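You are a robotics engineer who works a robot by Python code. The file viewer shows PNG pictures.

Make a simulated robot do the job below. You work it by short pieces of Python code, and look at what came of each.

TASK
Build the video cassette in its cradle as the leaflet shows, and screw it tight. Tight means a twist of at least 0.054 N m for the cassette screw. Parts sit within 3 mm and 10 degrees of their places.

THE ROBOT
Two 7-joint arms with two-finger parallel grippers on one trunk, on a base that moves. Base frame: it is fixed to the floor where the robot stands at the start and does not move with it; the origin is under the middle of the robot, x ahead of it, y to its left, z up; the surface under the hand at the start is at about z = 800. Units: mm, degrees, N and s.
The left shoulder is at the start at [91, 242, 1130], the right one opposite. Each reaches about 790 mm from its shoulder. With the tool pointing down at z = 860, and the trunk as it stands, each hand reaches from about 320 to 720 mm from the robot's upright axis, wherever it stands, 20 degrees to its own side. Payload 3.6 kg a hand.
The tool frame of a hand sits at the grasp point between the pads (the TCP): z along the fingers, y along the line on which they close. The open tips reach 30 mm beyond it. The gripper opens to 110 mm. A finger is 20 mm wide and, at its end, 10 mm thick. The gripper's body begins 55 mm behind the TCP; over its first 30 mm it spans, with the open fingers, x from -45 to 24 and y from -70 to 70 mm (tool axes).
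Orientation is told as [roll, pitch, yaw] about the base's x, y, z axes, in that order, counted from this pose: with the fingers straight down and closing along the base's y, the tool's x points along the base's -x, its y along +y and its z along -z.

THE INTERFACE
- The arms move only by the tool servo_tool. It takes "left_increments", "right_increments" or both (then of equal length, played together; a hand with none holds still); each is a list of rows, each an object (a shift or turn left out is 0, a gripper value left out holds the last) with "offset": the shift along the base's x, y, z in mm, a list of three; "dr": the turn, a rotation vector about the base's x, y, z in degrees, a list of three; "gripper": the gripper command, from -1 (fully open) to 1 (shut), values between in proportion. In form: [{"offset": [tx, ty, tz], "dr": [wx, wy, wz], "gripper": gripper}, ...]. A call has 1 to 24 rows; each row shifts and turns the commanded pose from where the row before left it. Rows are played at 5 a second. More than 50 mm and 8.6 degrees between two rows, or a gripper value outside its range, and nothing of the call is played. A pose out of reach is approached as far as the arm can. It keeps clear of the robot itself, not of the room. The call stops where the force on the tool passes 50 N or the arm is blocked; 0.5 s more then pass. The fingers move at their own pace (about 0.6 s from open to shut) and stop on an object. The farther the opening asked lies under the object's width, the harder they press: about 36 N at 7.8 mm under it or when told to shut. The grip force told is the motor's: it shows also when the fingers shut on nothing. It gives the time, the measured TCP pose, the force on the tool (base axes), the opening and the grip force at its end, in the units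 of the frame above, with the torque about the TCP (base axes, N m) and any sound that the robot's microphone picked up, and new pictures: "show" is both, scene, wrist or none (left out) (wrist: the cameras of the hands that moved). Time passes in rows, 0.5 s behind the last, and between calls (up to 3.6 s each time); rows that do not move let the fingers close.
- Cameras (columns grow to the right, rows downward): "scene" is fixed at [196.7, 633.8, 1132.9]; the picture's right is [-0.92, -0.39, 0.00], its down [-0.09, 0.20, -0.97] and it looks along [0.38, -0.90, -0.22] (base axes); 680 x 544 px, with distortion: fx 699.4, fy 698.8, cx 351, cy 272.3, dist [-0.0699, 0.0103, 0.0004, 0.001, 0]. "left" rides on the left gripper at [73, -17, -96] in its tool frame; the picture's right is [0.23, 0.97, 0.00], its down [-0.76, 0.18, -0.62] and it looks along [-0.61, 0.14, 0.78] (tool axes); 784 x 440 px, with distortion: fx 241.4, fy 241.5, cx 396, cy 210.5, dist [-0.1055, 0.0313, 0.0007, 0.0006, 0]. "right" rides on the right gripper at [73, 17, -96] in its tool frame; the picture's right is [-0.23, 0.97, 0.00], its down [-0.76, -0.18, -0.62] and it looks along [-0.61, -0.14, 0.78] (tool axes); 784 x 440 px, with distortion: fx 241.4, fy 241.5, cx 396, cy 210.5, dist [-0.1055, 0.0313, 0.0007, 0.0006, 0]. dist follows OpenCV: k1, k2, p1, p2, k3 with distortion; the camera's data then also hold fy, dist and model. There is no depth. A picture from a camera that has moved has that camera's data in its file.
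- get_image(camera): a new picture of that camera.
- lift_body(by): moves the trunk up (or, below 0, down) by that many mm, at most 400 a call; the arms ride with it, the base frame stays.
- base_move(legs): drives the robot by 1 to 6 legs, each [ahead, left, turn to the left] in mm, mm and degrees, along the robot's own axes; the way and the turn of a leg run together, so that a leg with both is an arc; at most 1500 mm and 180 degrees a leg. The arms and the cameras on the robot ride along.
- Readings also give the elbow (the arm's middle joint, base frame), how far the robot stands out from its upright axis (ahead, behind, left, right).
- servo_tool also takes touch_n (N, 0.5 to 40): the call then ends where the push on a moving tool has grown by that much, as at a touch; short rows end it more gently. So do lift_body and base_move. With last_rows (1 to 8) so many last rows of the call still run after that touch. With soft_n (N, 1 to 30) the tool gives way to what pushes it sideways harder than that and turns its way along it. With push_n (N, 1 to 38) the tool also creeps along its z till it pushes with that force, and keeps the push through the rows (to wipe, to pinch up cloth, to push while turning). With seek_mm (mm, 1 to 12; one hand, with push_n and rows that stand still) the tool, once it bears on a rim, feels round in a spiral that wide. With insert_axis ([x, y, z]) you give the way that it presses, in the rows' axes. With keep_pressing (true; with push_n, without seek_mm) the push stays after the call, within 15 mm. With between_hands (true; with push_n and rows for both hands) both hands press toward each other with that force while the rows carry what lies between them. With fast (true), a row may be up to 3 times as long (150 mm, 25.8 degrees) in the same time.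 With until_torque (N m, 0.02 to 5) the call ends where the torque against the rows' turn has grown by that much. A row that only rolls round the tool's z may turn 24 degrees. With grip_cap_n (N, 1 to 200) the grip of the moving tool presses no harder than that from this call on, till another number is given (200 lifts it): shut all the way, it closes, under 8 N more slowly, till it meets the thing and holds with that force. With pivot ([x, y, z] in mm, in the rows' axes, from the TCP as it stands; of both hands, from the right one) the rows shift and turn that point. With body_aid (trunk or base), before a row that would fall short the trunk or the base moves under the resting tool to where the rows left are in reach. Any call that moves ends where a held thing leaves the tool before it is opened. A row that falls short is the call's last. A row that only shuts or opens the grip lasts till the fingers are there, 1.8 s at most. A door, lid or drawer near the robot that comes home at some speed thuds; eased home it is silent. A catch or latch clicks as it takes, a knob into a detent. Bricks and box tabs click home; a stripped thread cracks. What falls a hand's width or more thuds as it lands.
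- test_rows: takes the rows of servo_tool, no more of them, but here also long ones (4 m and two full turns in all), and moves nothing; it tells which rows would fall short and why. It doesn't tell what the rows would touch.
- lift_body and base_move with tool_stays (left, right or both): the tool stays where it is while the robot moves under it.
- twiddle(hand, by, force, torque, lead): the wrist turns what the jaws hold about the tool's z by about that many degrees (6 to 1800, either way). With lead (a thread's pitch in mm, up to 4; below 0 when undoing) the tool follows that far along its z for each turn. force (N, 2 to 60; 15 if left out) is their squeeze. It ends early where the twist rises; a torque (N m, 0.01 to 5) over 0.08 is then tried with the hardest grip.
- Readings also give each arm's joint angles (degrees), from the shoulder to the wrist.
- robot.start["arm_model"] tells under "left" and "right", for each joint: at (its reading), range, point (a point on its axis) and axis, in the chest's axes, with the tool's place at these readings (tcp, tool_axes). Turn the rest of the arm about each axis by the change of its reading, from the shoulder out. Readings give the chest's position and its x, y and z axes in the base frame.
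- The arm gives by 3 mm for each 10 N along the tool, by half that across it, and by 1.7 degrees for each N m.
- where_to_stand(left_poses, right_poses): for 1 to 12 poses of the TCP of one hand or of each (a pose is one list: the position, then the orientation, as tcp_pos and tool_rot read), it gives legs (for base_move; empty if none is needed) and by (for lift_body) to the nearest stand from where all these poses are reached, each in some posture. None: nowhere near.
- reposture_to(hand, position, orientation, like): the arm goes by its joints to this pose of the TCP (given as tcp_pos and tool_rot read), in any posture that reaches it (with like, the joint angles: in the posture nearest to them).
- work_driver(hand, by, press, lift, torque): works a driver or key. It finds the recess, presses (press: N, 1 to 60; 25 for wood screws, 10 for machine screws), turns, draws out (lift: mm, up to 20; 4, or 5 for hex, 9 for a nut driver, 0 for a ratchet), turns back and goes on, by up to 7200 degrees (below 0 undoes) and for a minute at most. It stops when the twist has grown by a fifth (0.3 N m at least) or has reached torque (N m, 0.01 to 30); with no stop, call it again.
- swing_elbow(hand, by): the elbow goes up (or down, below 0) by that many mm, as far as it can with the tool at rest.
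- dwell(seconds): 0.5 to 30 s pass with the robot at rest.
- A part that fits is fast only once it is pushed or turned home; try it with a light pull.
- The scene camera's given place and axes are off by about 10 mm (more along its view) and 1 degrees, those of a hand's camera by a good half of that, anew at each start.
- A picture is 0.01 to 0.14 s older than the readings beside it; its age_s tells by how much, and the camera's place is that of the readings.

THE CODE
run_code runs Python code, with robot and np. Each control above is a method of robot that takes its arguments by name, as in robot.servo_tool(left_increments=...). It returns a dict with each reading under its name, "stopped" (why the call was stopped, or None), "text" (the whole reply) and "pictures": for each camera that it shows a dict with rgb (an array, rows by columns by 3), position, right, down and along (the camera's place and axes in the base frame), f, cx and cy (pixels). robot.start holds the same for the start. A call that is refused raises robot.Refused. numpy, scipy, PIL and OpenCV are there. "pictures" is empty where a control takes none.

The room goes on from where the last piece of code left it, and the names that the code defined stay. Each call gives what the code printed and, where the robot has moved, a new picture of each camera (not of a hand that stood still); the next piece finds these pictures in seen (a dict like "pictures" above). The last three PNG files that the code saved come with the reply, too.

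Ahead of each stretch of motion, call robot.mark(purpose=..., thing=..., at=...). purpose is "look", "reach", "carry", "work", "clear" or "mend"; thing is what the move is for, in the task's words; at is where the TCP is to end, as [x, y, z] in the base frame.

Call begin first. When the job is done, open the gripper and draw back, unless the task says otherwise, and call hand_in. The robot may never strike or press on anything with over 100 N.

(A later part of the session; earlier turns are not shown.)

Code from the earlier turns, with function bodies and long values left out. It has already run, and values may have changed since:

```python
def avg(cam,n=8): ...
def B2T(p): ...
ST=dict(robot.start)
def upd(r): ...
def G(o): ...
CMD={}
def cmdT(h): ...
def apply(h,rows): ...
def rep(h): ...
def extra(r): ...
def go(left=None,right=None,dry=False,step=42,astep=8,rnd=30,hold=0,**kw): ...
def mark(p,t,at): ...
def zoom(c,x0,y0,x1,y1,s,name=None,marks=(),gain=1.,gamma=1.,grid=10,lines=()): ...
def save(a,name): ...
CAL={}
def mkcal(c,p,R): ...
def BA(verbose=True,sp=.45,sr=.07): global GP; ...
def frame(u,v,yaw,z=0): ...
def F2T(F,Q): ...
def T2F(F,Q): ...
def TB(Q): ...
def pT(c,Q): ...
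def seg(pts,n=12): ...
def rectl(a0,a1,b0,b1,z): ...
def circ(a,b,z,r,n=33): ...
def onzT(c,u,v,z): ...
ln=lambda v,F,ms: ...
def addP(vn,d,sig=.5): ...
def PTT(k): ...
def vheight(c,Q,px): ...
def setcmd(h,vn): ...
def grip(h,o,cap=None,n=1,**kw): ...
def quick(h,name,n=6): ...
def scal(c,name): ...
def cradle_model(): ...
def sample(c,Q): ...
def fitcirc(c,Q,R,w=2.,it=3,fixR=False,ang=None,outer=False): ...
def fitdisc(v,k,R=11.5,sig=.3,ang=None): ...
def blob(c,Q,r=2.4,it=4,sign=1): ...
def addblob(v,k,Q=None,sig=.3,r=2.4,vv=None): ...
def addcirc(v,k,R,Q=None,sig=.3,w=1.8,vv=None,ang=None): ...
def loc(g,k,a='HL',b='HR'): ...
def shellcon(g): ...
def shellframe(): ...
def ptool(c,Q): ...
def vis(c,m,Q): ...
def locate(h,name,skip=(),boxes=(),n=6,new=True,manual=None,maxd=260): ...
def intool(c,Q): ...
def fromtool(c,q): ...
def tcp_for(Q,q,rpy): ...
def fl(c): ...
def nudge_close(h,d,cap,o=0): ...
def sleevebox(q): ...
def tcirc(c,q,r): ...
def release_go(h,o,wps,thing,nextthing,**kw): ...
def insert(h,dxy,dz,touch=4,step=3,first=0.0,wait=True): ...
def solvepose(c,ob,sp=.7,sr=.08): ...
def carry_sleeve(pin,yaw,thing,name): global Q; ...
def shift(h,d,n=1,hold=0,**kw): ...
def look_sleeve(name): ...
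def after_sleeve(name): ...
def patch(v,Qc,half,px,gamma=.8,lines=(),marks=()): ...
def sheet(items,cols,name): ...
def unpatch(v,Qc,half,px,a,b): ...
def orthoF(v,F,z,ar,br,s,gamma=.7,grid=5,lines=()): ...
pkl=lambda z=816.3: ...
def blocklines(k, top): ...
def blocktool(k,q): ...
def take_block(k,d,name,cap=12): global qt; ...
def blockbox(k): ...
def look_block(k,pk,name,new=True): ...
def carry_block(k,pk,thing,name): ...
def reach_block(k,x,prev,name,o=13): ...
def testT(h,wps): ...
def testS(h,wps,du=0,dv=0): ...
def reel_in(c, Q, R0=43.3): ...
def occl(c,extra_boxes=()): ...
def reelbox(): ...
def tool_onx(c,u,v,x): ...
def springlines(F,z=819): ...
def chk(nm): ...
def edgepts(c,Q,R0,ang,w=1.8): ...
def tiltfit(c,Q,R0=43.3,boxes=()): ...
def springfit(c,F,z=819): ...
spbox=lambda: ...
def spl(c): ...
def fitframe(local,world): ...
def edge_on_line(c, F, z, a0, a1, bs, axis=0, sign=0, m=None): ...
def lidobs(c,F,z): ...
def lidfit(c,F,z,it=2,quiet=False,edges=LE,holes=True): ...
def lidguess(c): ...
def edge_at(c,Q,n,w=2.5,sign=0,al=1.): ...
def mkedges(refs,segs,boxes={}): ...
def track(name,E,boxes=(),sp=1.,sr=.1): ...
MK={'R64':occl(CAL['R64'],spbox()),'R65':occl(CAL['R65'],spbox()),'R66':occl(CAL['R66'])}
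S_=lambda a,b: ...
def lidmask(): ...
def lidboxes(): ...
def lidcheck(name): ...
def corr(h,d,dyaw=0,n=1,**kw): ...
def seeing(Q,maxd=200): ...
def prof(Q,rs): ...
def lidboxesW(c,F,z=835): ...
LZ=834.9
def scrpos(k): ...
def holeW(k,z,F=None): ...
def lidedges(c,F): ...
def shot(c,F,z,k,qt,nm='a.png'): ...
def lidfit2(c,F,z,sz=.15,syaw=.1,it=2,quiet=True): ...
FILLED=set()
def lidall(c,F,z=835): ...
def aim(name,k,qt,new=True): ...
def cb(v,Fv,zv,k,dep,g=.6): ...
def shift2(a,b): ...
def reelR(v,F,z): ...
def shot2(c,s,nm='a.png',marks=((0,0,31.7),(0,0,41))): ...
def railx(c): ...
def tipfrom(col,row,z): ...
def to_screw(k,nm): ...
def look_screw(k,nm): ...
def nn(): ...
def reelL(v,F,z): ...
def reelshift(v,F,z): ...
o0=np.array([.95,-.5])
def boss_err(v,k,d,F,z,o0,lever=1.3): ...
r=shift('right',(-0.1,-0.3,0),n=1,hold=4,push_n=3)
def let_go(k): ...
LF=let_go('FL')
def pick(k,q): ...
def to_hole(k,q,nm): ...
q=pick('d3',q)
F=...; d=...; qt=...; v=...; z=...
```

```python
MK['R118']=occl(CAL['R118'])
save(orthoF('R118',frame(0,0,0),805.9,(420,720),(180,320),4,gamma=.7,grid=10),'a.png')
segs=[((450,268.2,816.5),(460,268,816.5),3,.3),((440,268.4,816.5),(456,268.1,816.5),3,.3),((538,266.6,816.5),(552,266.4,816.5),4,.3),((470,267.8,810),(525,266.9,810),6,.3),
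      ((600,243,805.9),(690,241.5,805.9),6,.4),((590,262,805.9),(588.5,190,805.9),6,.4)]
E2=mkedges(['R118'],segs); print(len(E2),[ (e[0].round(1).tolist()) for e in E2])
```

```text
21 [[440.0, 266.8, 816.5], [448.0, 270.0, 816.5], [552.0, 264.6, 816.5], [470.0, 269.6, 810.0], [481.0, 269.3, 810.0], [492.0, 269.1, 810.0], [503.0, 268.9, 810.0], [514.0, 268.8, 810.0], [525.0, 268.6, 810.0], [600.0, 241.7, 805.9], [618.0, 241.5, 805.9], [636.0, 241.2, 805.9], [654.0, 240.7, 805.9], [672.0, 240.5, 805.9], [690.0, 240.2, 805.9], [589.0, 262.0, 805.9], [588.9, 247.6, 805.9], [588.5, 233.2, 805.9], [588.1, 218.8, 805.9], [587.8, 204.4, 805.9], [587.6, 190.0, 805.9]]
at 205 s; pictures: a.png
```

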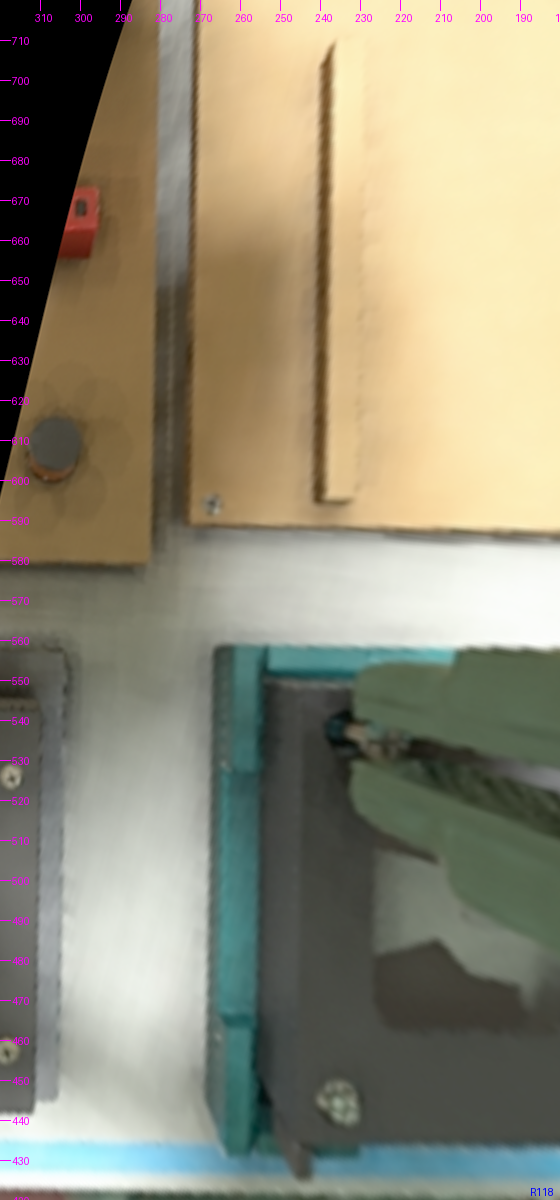

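```python
segs=[((450,266.0,799.5),(550,264.2,799.5),10,.3),((600,241.7,805.9),(690,240.2,805.9),6,.3),((589,262,805.9),(587.6,190,805.9),6,.3),((558.6,262,816.5),(558,212,816.5),5,.3),((424,300,799.5),(423,200,799.5),8,.4)]
E2=mkedges(['R118'],segs); print(len(E2))
def aimS(name,k,qt,E,new=True):
    if new: quick('right',name,n=12)
    c=track(name,E,boxes=lidall(CAL[name],LF),sp=.8,sr=.08); d=holeW(k,LZ,LF)-fromtool(c,qt); print('   ',k,'tip to hole',d[:2].round(2),'tip over lid top',round(-d[2],2))
    zoom(c,376,146,408,184,18,'a.png',gamma=.5,grid=2,lines=[tcirc(c,qt,1.5),(pT(c,circ(*holeW(k,LZ,LF),4.5)),(0,255,0,150))]); return c,d
qt=np.array([4.45,-.3,42.3]); ob=np.array([.05,-.3])
c,d=aimS('R118','BL',qt,E2,new=False); e=d[:2]+ob
corr('right',(e[0]*.8,e[1]*.8,d[2]-2.0),n=2,touch_n=2)
c,d=aimS(nn(),'BL',qt,E2)
```

```text
28
R118 pose [541.88 243.08 880.19] [-2.000e-02  8.000e-02 -9.103e+01] vs reading [ 0.36 -0.32 -0.07] [-0.01 -0.01  0.01] n 28 res 0.01
    BL tip to hole [-0.29 -0.31] tip over lid top 2.99
right meas [541.1 243.5 877.5] [ -0.1   0.  -91.1] cmd [541.7 242.6 875.2] [ -0.    0.1 -91. ] F [-1.  -1.5  0.4] open 6.3 grip 36.4 q [92.6, -10.4, -93.1, 83.3, -132.0, 106.0, -28.4]
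R119 pose [541.87 242.52 876.81] [-4.000e-02  4.000e-02 -9.102e+01] vs reading [ 0.84 -0.42 -0.53] [-0.03 -0.03  0.  ] n 28 res 0.09
    BL tip to hole [-0.27  0.29] tip over lid top -0.39
at 206 s; pictures: scene, right, a.png
```

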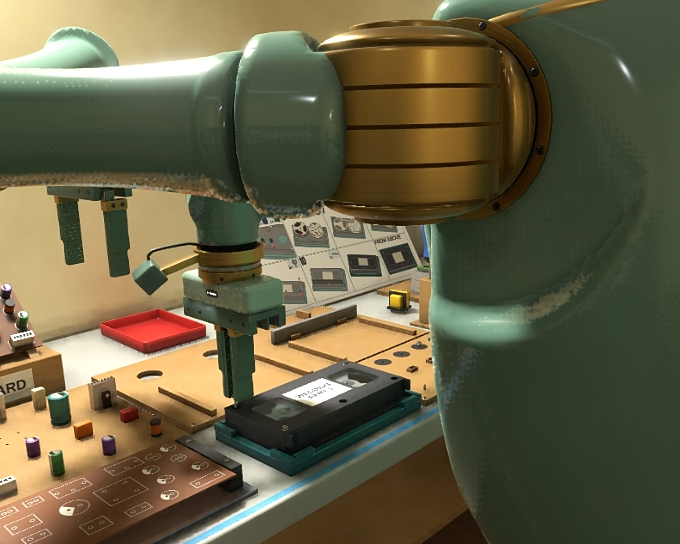

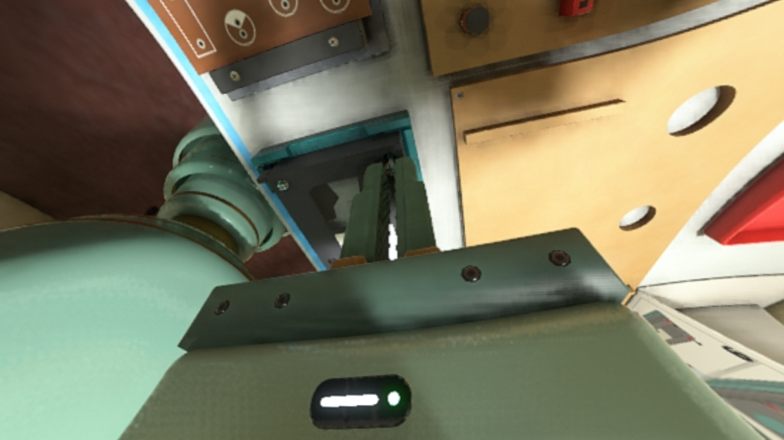

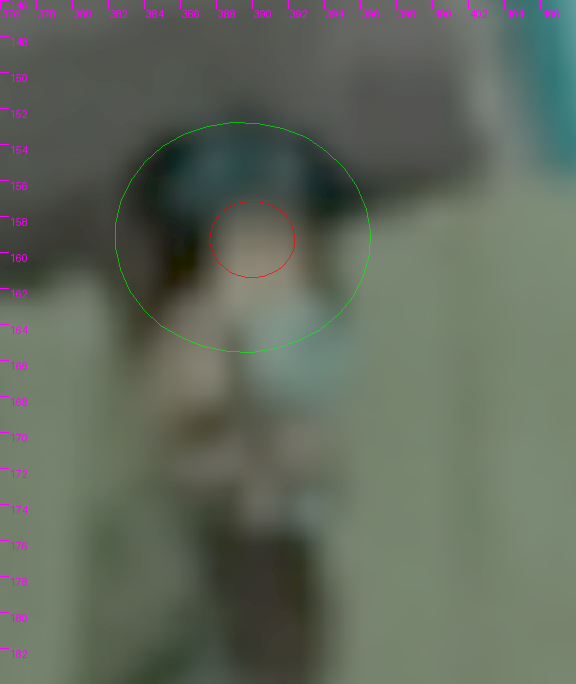

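```python
mark('work','screw',(541.7,242.5,867))
r=shift('right',(-0.1,0,-1.5),n=1,hold=8,push_n=2.2); extra(r)
c,d=aimS(nn(),'BL',qt,E2)
```

```text
right meas [542.8 241.8 871.4] [ -0.1   0.  -91.1] cmd [541.8 242.5 875.3] [ -0.   0. -91.] F [-0.8  0.2  0.6] open 6.3 grip 36.4 q [92.2, -10.4, -93.4, 83.0, -132.1, 105.6, -28.4]
  >> right joints allow a turn about the tool's z of: [220.0, -150.0]
R120 pose [542.44 241.92 872.79] [-9.000e-02  6.000e-02 -9.105e+01] vs reading [-0.1   0.36  0.4 ] [0.02 0.02 0.03] n 28 res 0.09
    BL tip to hole [-0.8   0.86] tip over lid top -4.41
at 208 s; pictures: scene, right, a.png
```

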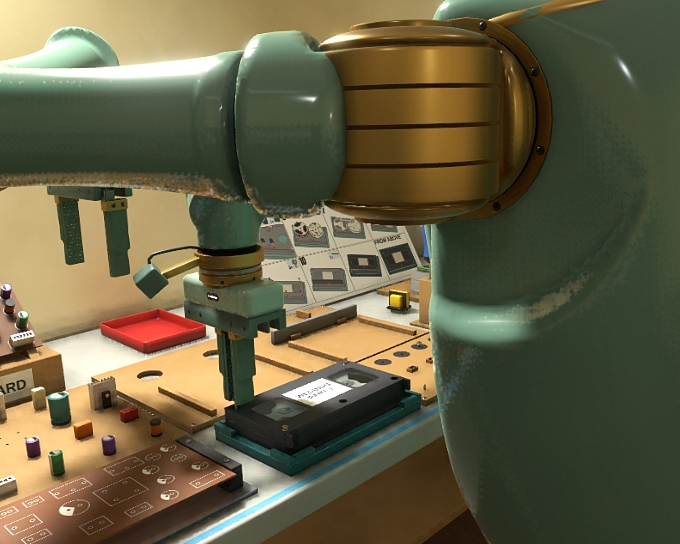

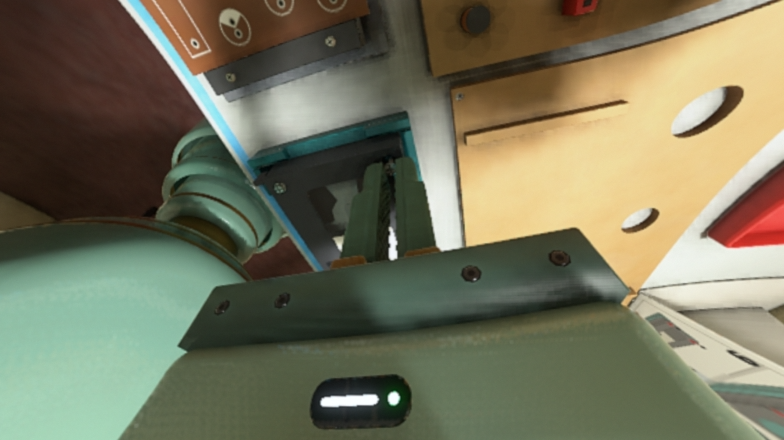

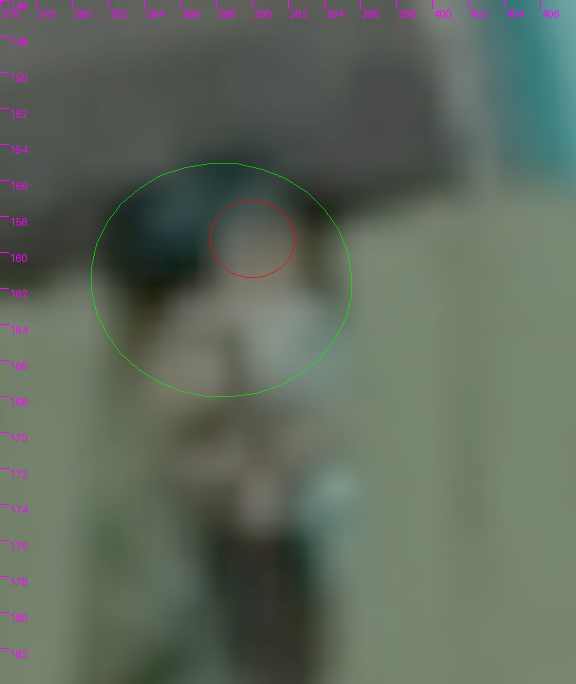

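```python
r=shift('right',(-0.8,0.65,0),n=2,hold=5,push_n=2.5); extra(r)
c,d=aimS(nn(),'BL',qt,E2)
```

```text
right meas [540.2 243.3 870.1] [ -0.1   0.  -91.1] cmd [541.6 242.6 872.8] [ -0.1   0.1 -91. ] F [-0.3 -0.2 -0.2] open 6.3 grip 36.0 q [91.9, -10.5, -93.6, 82.9, -132.3, 105.3, -28.2]
  >> right joints allow a turn about the tool's z of: [220.0, -150.0]
R121 pose [541.78 242.75 870.29] [-6.000e-02  2.000e-02 -9.104e+01] vs reading [ 1.16  0.19 -0.09] [-0.   -0.01  0.04] n 28 res 0.04
    BL tip to hole [-0.17  0.07] tip over lid top -6.91
at 210 s; pictures: scene, a.png
```

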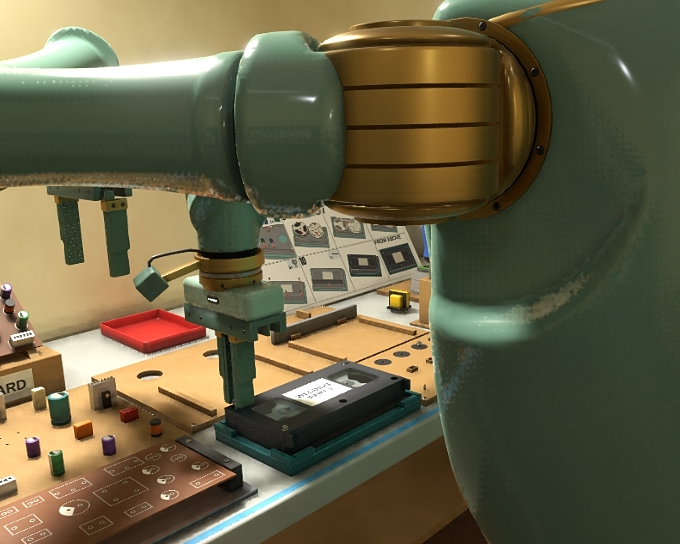

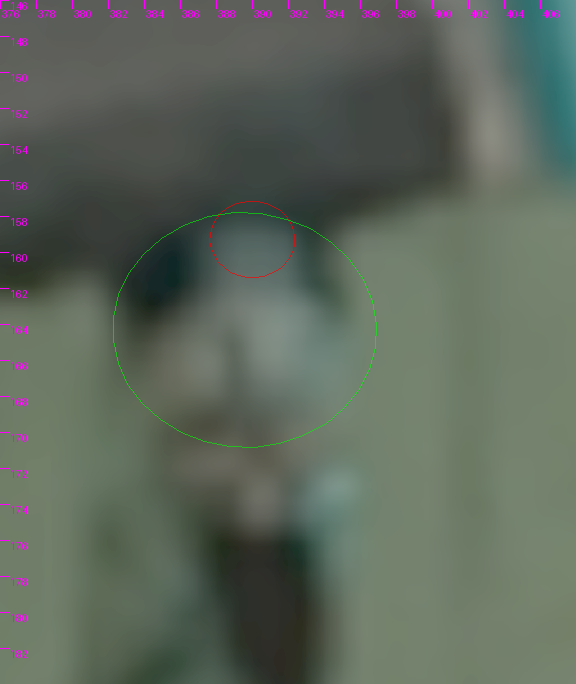

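```python
r=insert('right',(0,0),3.6,touch=4,step=1.2,first=1.2)
c,d=aimS(nn(),'BL',qt,E2)
```

```text
>> right joints allow a turn about the tool's z of: [210.0, -150.0]
right meas [539.3 242.7 866.8] [  0.    0.  -91.1] cmd [541.8 242.8 866.7] [ -0.1   0.  -91. ] F [0.8 0.6 0.8] open 6.3 grip 36.0 q [91.5, -10.6, -93.9, 83.1, -132.5, 105.0, -27.8]
R122 pose [540.27 242.91 866.99] [ 7.000e-02  6.000e-02 -9.101e+01] vs reading [ 0.47  0.26 -0.11] [0.01 0.01 0.02] n 28 res 0.07
    BL tip to hole [ 1.25 -0.13] tip over lid top -10.21
at 211 s; pictures: scene, right, a.png
```

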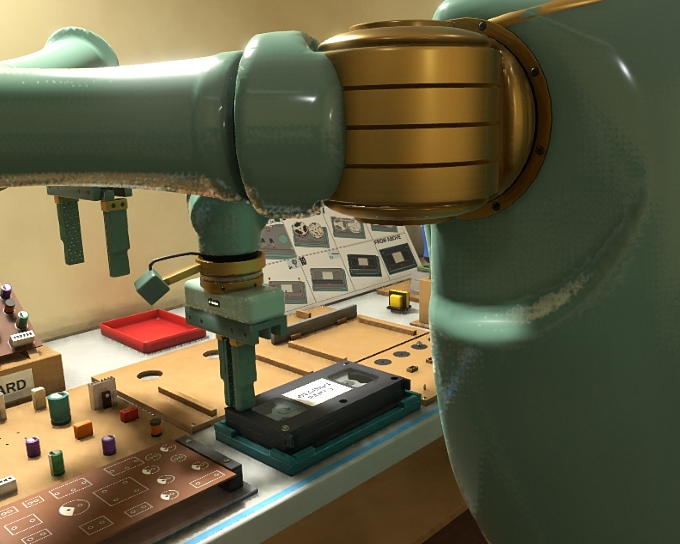

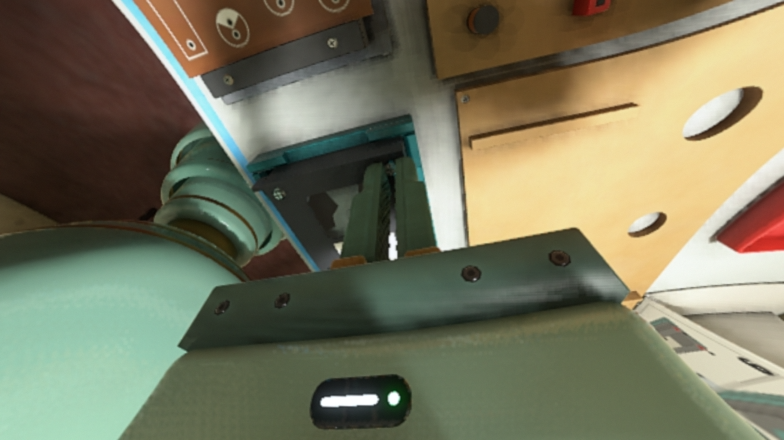

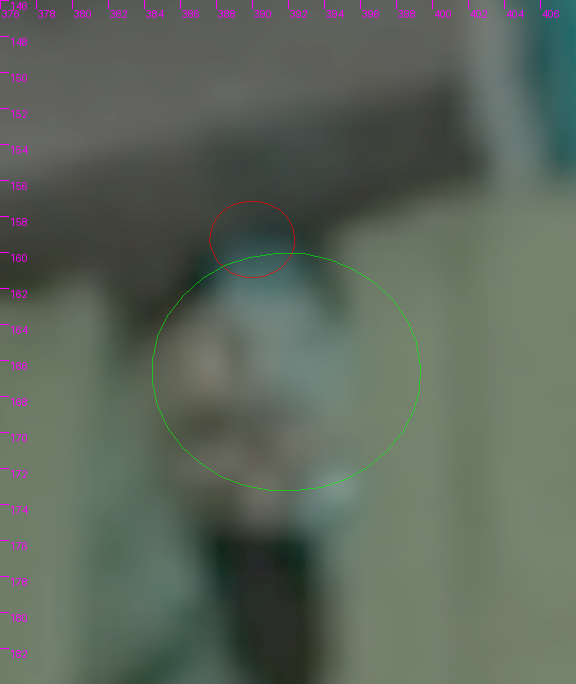

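```python
def let_go(k,E=None):
    p=cmdT('right')[0]; mark('clear','screw',(p[0],p[1],882))
    rows=[{'offset':[0,0,1.0],'gripper':G(18)}]
    r=upd(robot.servo_tool(right_increments=rows)); apply('right',rows); rep('right')
    FILLED.add(k)
    if E: c,d=aimS(nn(),k,qt,E); F,z=LF,LZ
    else: c,F,z,d=aim(nn(),k,qt)
    H=holeW(k,z,F); s=scal(avg('scene',12),'S27'); u,v=pT(s,H)[0]
    a=zoom(c,374,148,410,186,16,None,gamma=.55,grid=2,lines=[pT(c,circ(*H,4.5))]); b=zoom(s,u-12,v-14,u+12,v+10,26,None,gamma=.55,grid=2)
    save(np.hstack([a[:600],b[:600]]),'b.png'); return F
let_go('BL',E2)
q=to_screw('d4',nn())
s=scal(avg('scene',12),'S28'); zoom(s,215,350,425,460,6,'c.png',gamma=.6)
```

```text
right meas [539.4 242.9 869.2] [  0.    0.  -91.1] cmd [540.3 242.9 868. ] [  0.1   0.1 -91. ] F [-0.   0.7  0.2] open 18.7 grip 0.1 q [91.7, -10.6, -93.8, 82.9, -132.3, 105.1, -27.9]
R123 pose [540.73 243.06 868.67] [ 2.000e-02  6.000e-02 -9.102e+01] vs reading [ 0.79  0.83 -0.75] [-0.02 -0.03  0.02] n 27 res 0.07
    BL tip to hole [ 0.82 -0.27] tip over lid top -8.52
  >> right joints allow a turn about the tool's z of: [240.0, -140.0]
right meas [551.  -96.6 848. ] [ -0.1   0.  -91.1] cmd [552.4 -96.4 849. ] [  0.   0. -91.] F [-1.  -0.  -0.6] open 18.7 grip 0.0 q [92.9, 52.1, -99.4, 124.4, -132.4, 95.6, -43.8]
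R124 pose [551.93 -96.82 847.88] [-5.000e-02  9.000e-02 -9.106e+01] vs reading [0.36 0.11 0.32] sd [0.16 0.15 0.37] vs cmd [-0.43 -0.43 -1.12]
    {'d2': [-0.4, -0.6], 'd3': [0.1, 0.2], 'd4': [0.1, 0.3], 'd5': [0.3, -0.3]}
d4 head top in tool [ 4.38  0.18 34.96]
at 215 s; pictures: scene, right, b.png, a.png, c.png
```

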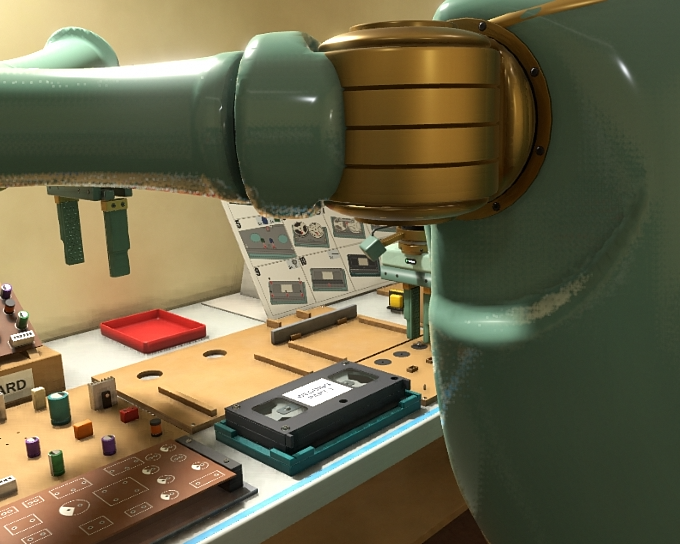

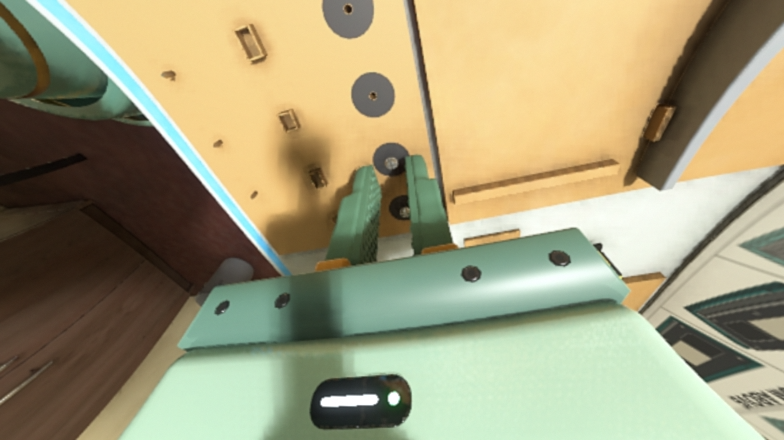

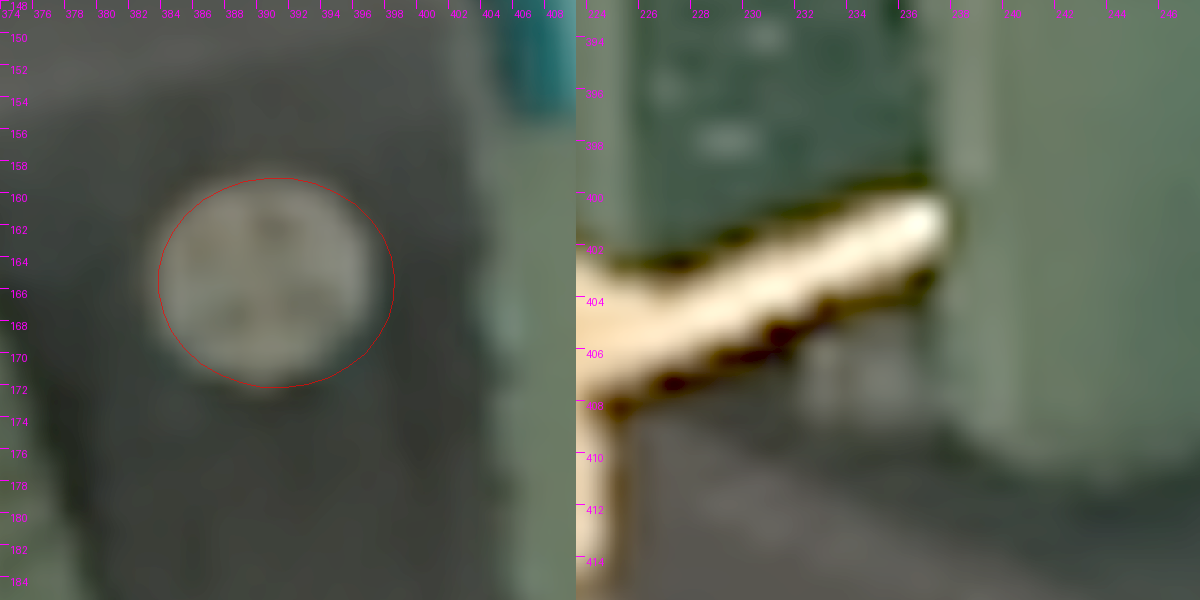

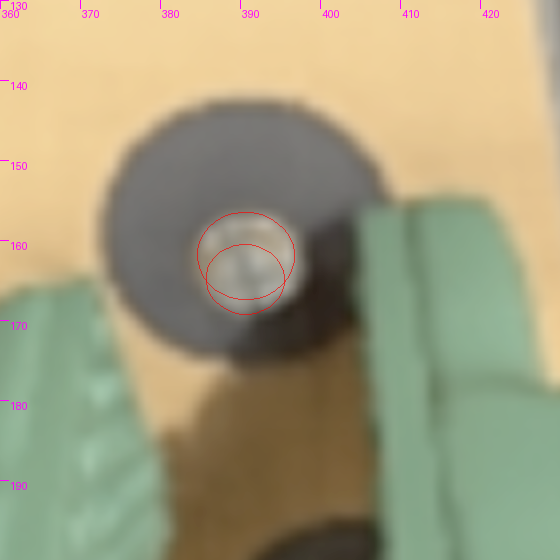

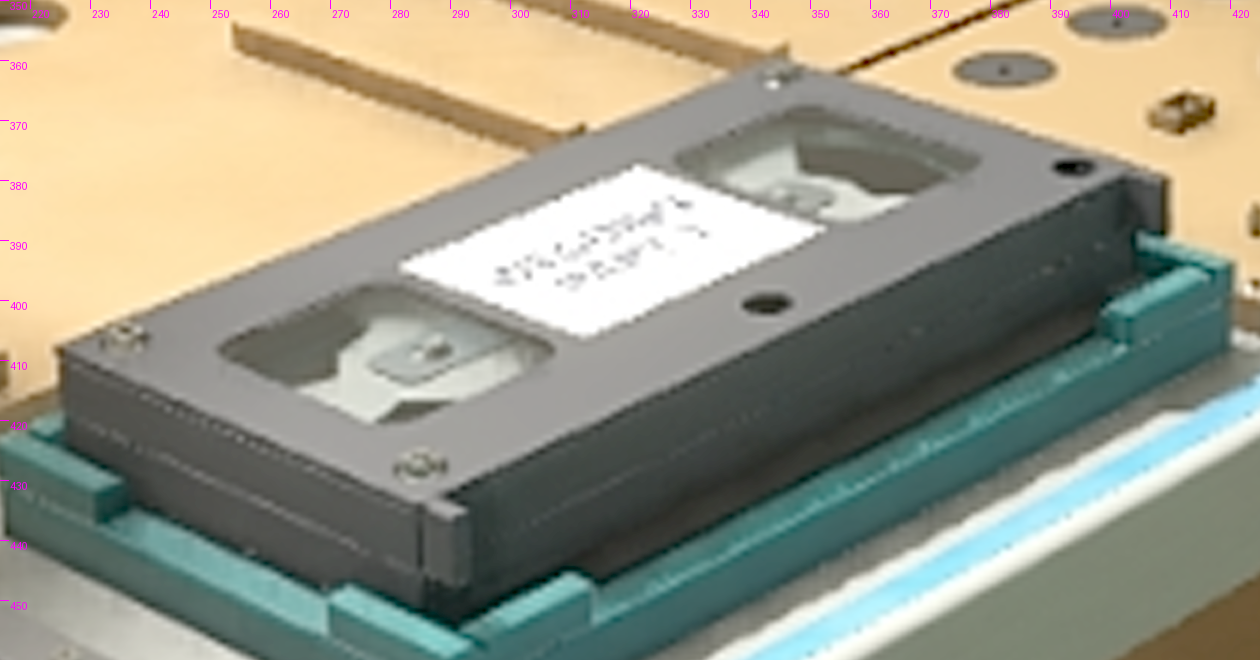

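```python
def pick(k,q):
    for i in range(4):
        dy=q[1]+.2; dz=28.2-q[2]; dx=q[0]-4.0
        if abs(dy)<.62 and -1.15<dz<1.1: break
        dd=B2T(CMD['right'][1]@np.array([dx*.5 if abs(dx)>1 else 0,dy*.6,0]))
        corr('right',(dd[0],dd[1],dz*.95),n=2 if abs(dz)>4 else 1); q=look_screw(k,nn())
    else: print('not centred'); return None
    r=grip('right',0); print('gripped at',q.round(2))
    return q if 5.8<ST['right_opening']<7.2 else None
q=pick('d4',q)
if q is not None: v=nn(); qt,c,F,z,d=to_hole('C',q,v); print(qt,ptool(c,[qt,qt+[1.45,.35,0]]).round(1))
```

```text
right meas [551.7 -97.6 841.4] [  0.    0.  -91.1] cmd [552.2 -96.8 841.5] [ -0.    0.1 -91.1] F [-0.4  0.6  0.7] open 18.7 grip 0.0 q [92.1, 51.8, -99.8, 124.1, -133.1, 94.8, -43.4]
R125 pose [551.56 -96.61 840.92] [ 3.000e-02  5.000e-02 -9.104e+01] vs reading [-0.12  1.08  0.33] sd [0.16 0.15 0.38] vs cmd [-0.6   0.22 -0.54]
    {'d2': [-0.3, -1.3], 'd3': [-0.0, 0.1], 'd4': [-0.0, 0.3], 'd5': [0.1, -0.2]}
d4 head top in tool [ 4.2   0.51 28.  ]
right meas [552.1 -97.6 839.4] [  0.    0.  -91.1] cmd [552.  -96.6 841.1] [  0.    0.1 -91. ] F [0.8 0.7 0.5] open 18.7 grip 0.1 q [92.1, 51.8, -99.7, 123.8, -133.0, 94.8, -43.6]
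R126 pose [552.44 -96.57 840.81] [ 2.000e-02  5.000e-02 -9.102e+01] vs reading [0.26 0.41 0.58] sd [0.16 0.15 0.37] vs cmd [ 0.45  0.05 -0.3 ]
    {'d2': [-0.4, -1.0], 'd3': [-0.0, 0.2], 'd4': [0.1, 0.1], 'd5': [0.3, 0.2]}
d4 head top in tool [ 4.15 -0.36 27.89]
  >> right joints allow a turn about the tool's z of: [240.0, -140.0]
right meas [552.3 -97.6 839.8] [ -0.1   0.  -91.1] cmd [552.4 -96.6 840.8] [  0.    0.1 -91. ] F [-1.2 -0.4  0.2] open 6.6 grip 35.9 q [92.1, 51.7, -99.7, 123.7, -132.9, 94.9, -43.7]
gripped at [ 4.15 -0.36 27.89]
  >> right joints allow a turn about the tool's z of: [240.0, -140.0]
right meas [553.2 -96.7 848.1] [ -0.2  -0.1 -91.1] cmd [552.4 -96.6 847.8] [  0.    0.1 -91. ] F [-0.8  0.1 -0.3] open 6.6 grip 35.8 q [92.9, 51.9, -99.3, 124.1, -132.2, 95.7, -44.1]
  >> right joints allow a turn about the tool's z of: [200.0, -170.0]
right meas [466.9 162.1 881.9] [  0.    0.  -91.1] cmd [464.4 160.1 882. ] [  0.   0. -91.] F [-0.1  0.9  0.8] open 6.6 grip 36.0 q [92.4, 2.5, -94.0, 113.7, -135.1, 108.9, -12.4]
R127 pose [466.5  161.84 881.83] [ 3.000e-02  6.000e-02 -9.107e+01] vs reading [-0.02 -0.02 -0.47] [-0.    0.01 -0.  ] n 22 res 0.11
lid [501.92 163.19  -1.   834.51] n 38 res 0.1
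    C tip to hole [-2.28 -2.18] tip over lid top 4.84
[ 4.14523065 -0.25       42.48827278] [[390.2 159.6]
 [390.2 157.4]]
at 221 s; pictures: scene, right, a.png
```

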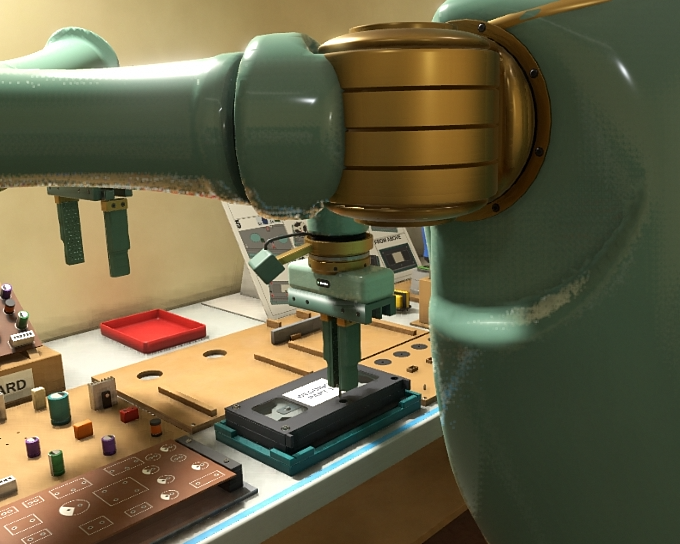

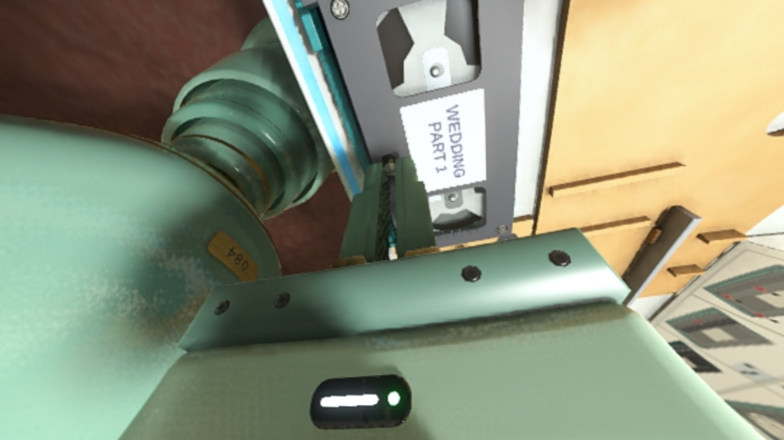

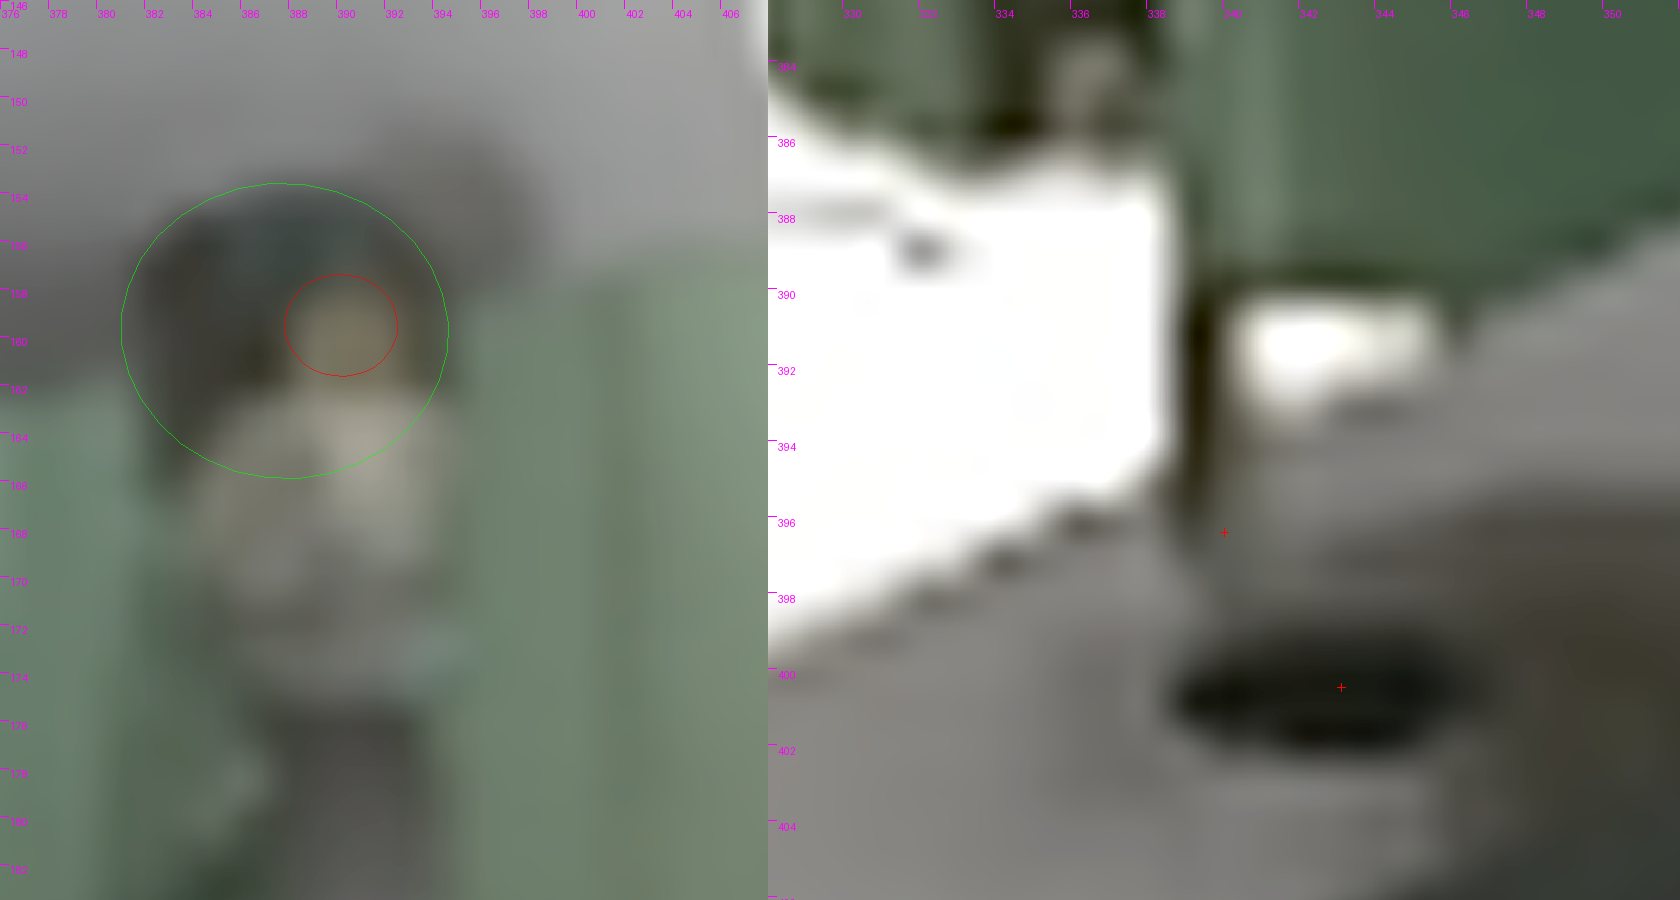

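```python
def steer(k,qt,d,ob=(0,0),nmax=6):
    for i in range(nmax):
        e=d[:2]+np.array(ob); dep=d[2]
        if dep>6.7:
            if dep<9.3:
                insert('right',(0,0),10.2-dep,touch=4,step=1.2,first=min(1.2,(10.2-dep)/2)); c,F,z,d=aim(nn(),k,qt)
            return d
        if dep<0.3: corr('right',(e[0]*.85,e[1]*.85,dep-2.0),n=2,touch_n=2)
        elif np.linalg.norm(e)>.7 and dep<3: corr('right',(e[0]*.7,e[1]*.7,min(dep-2.6,0)))
        else:
            p=cmdT('right')[0]; mark('work','screw',(p[0],p[1],867))
            shift('right',(e[0]*.8,e[1]*.8,min(dep-4.5,0)),n=2,hold=5,push_n=2.5)
        c,F,z,d=aim(nn(),k,qt)
    return d
qt=np.array([4.05,-.2,42.5]); c,F,z,d=aim('R127','C',qt,new=False)
d=steer('C',qt,d,ob=(0.05,-.2),nmax=4); print(d)
```

```text
R127 pose [466.5  161.84 881.83] [ 3.000e-02  6.000e-02 -9.107e+01] vs reading [-0.02 -0.02 -0.47] [-0.    0.01 -0.  ] n 22 res 0.11
lid [501.92 163.19  -1.   834.51] n 38 res 0.09
    C tip to hole [-2.33 -2.09] tip over lid top 4.82
right meas [462.4 158.8 875.2] [ -0.1   0.  -90.9] cmd [464.6 159.9 875. ] [  0.    0.1 -91.1] F [-0.2 -0.3 -0.1] open 6.6 grip 36.0 q [91.6, 3.0, -94.8, 114.5, -135.8, 108.4, -11.7]
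R128 pose [463.48 158.36 875.28] [-6.000e-02  6.000e-02 -9.093e+01] vs reading [ 0.58  0.01 -0.43] [-0.01 -0.   -0.  ] n 22 res 0.16
lid [501.92 162.85  -0.98 834.58] n 38 res 0.11
    C tip to hole [0.77 1.04] tip over lid top -1.79
right meas [463.6 159.3 873.6] [ -0.2   0.  -91.1] cmd [464.1 159.  874.5] [ -0.1   0.1 -90.9] F [-0.4 -0.4  0.4] open 6.6 grip 36.0 q [91.5, 3.0, -95.0, 114.1, -135.8, 108.2, -11.9]
R129 pose [464.88 158.97 873.63] [-1.000e-01  5.000e-02 -9.105e+01] vs reading [ 0.72  0.15 -0.  ] [-0.01 -0.01  0.02] n 22 res 0.12
lid [501.94 162.97  -1.01 834.36] n 37 res 0.09
    C tip to hole [-0.58  0.58] tip over lid top -3.23
right meas [463.8 159.3 867.9] [ -0.1  -0.1 -90.9] cmd [464.5 159.3 872.4] [ -0.1   0.  -91.1] F [-0.5 -0.7  0.4] open 6.6 grip 36.1 q [90.9, 2.8, -95.7, 113.7, -136.4, 107.5, -11.7]
R130 pose [464.39 159.33 867.25] [-1.200e-01 -3.000e-02 -9.094e+01] vs reading [ 0.66  0.44 -0.36] [0.02 0.   0.01] n 22 res 0.07
lid [501.84 162.52  -0.98 834.53] n 35 res 0.09
    C tip to hole [-0.17 -0.19] tip over lid top -9.79
[-0.16580242 -0.18908205  9.78720236]
at 224 s; pictures: scene, right
```

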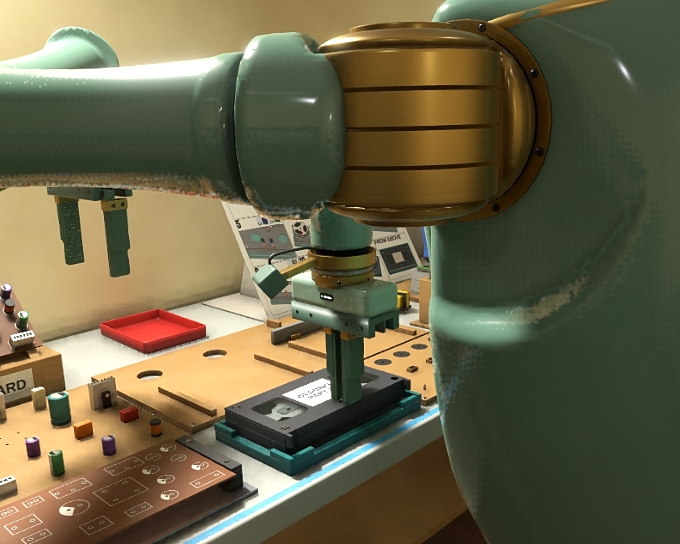

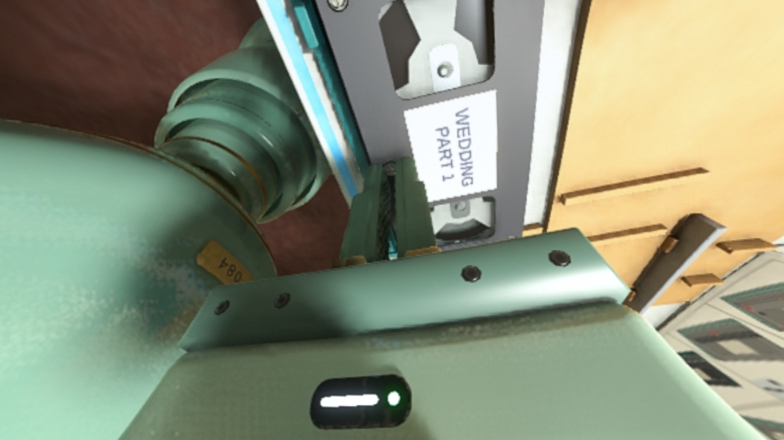

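```python
LF=let_go('C')
rp=(0,0,-65); P=tcp_for(PTT('d5')+[0,0,7],(4,-.2,28.2),rp); mark('reach','screw',P); p0=cmdT('right')[0]
go(right=[((p0[0],p0[1],882),None,18),((P[0]-6,P[1]+40,882),rp,18),((P[0],P[1],878),rp,18),((P[0],P[1],849),rp,18)],step=28,rnd=16)
q=look_screw('d5',nn())
```

```text
right meas [462.5 160.5 868.4] [ -0.1  -0.1 -90.9] cmd [464.4 159.3 868.2] [ -0.1  -0.  -90.9] F [-0.2 -0.8  0.2] open 18.3 grip 0.1 q [91.0, 2.7, -95.6, 113.7, -136.3, 107.6, -11.7]
R131 pose [463.84 160.   868.3 ] [-6.000e-02  0.000e+00 -9.092e+01] vs reading [ 0.53 -0.19 -0.23] [-0.01 -0.01 -0.03] n 22 res 0.09
lid [501.79 163.04  -1.02 834.49] n 33 res 0.11
    C tip to hole [ 0.29 -0.34] tip over lid top -8.69
  >> right joints allow a turn about the tool's z of: [270.0, -110.0]
right meas [ 552.9 -134.6  848.5] [  0.1   0.1 -64.8] cmd [ 553.3 -136.   849. ] [  0.   0. -65.] F [ 0.2 -0.3 -0.5] open 18.3 grip 0.0 q [100.1, 58.1, -107.4, 124.9, -127.9, 89.6, -73.2]
R132 pose [ 552.39 -134.87  848.91] [  0.13   0.08 -64.75] vs reading [-1.01  0.08  0.27] sd [0.15 0.15 0.41] vs cmd [-0.88  1.11 -0.09]
    {'d3': [-0.1, -0.5], 'd4': [-0.2, 0.1], 'd5': [0.2, 0.2]}
d5 head top in tool [ 2.57  0.06 35.99]
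at 228 s; pictures: scene, right, b.png, a.png
```

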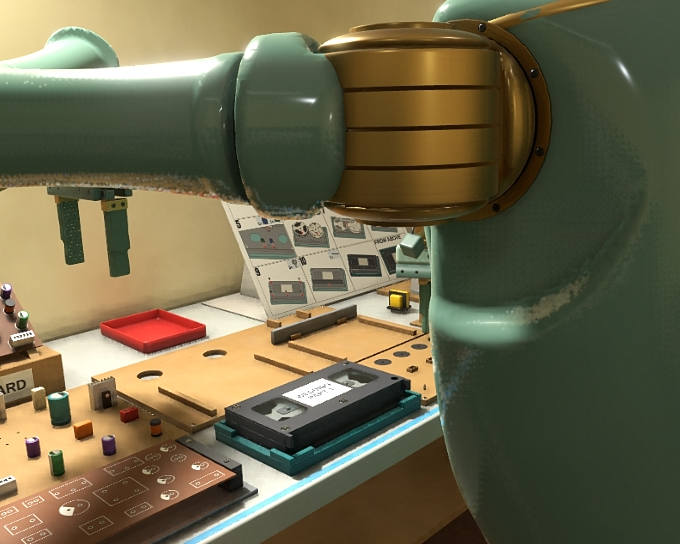

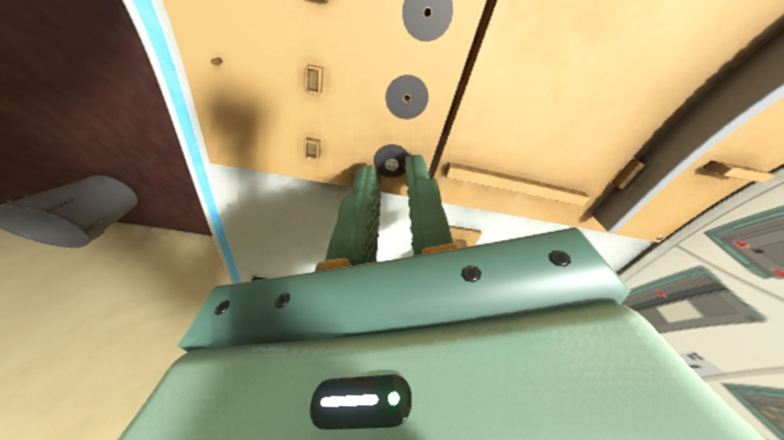

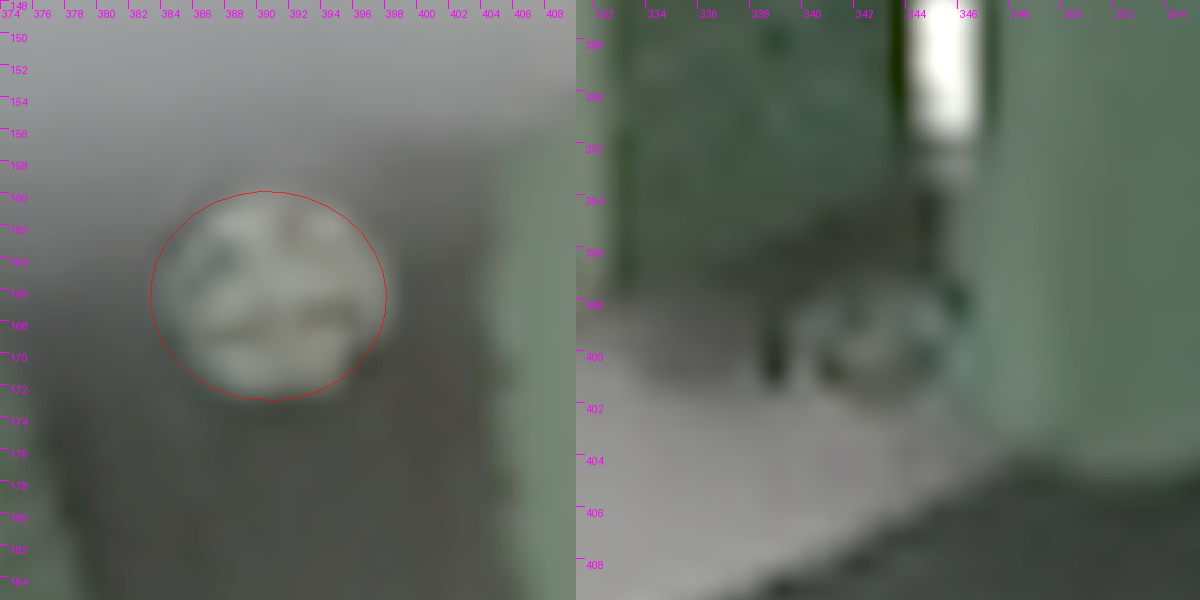

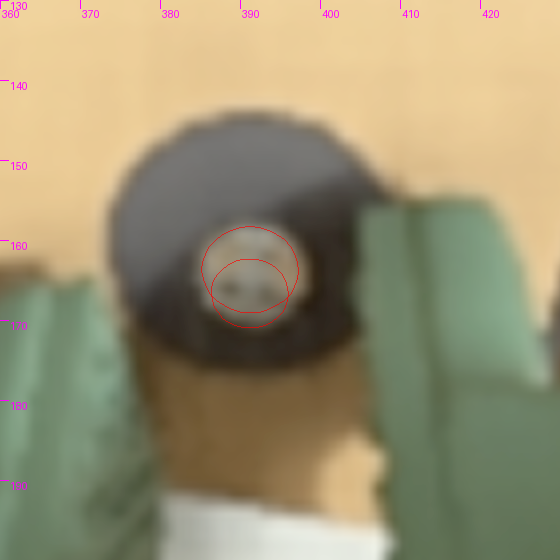

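```python
q=pick('d5',q)
if q is not None: v=nn(); qt,c,F,z,d=to_hole('FR',q,v); print(v,qt,ptool(c,[qt,qt+[1.45,.35,0]]).round(1))
```

```text
right meas [ 553.4 -134.8  841.4] [  0.1   0.2 -64.8] cmd [ 552.8 -135.4  841.5] [  0.1   0.1 -64.7] F [-0.3  0.6  0. ] open 18.3 grip 0.0 q [99.2, 57.9, -107.7, 124.3, -128.5, 88.7, -73.0]
R133 pose [ 552.96 -135.71  841.99] [  0.11   0.12 -64.7 ] vs reading [-0.76 -0.17  0.29] sd [0.14 0.15 0.39] vs cmd [ 0.13 -0.27  0.49]
    {'d3': [-0.2, -0.4], 'd4': [-0.0, 0.1], 'd5': [0.2, 0.2]}
d5 head top in tool [ 3.58 -0.07 29.08]
  >> right joints allow a turn about the tool's z of: [270.0, -110.0]
right meas [ 553.9 -134.7  841.1] [  0.    0.2 -64.8] cmd [ 553.  -135.7  842. ] [  0.1   0.1 -64.7] F [-0.1 -0.   1.1] open 6.6 grip 35.8 q [99.1, 57.9, -107.7, 124.1, -128.4, 88.6, -73.1]
gripped at [ 3.58 -0.07 29.08]
  >> right joints allow a turn about the tool's z of: [270.0, -110.0]
right meas [ 553.1 -135.9  846.6] [  0.1   0.1 -64.8] cmd [ 553.  -135.7  849. ] [  0.1   0.1 -64.7] F [1.1 0.4 0.2] open 6.6 grip 35.7 q [99.9, 58.3, -107.4, 124.8, -128.0, 89.5, -73.4]
  >> right joints allow a turn about the tool's z of: [210.0, -180.0]
right meas [462.5  76.7 880.3] [ -0.2  -0.3 -91.3] cmd [461.2  75.8 883.2] [  0.   0. -91.] F [-0.4 -0.7  0.2] open 6.6 grip 35.9 q [94.0, 18.2, -96.2, 128.3, -134.5, 106.5, -11.8]
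R134 pose [463.18  76.39 880.52] [ -0.14  -0.24 -91.24] vs reading [0.62 0.21 0.04] [-0.   -0.02  0.  ] n 10 res 0.18
lid [501.99 163.28  -1.03 834.71] n 21 res 0.05
    FR tip to hole [-1.67 -0.19] tip over lid top 2.12
R134 [ 3.57746519 -0.25       43.68114389] [[390.5 159.5]
 [390.4 157.4]]
at 233 s; pictures: scene, right, a.png
```

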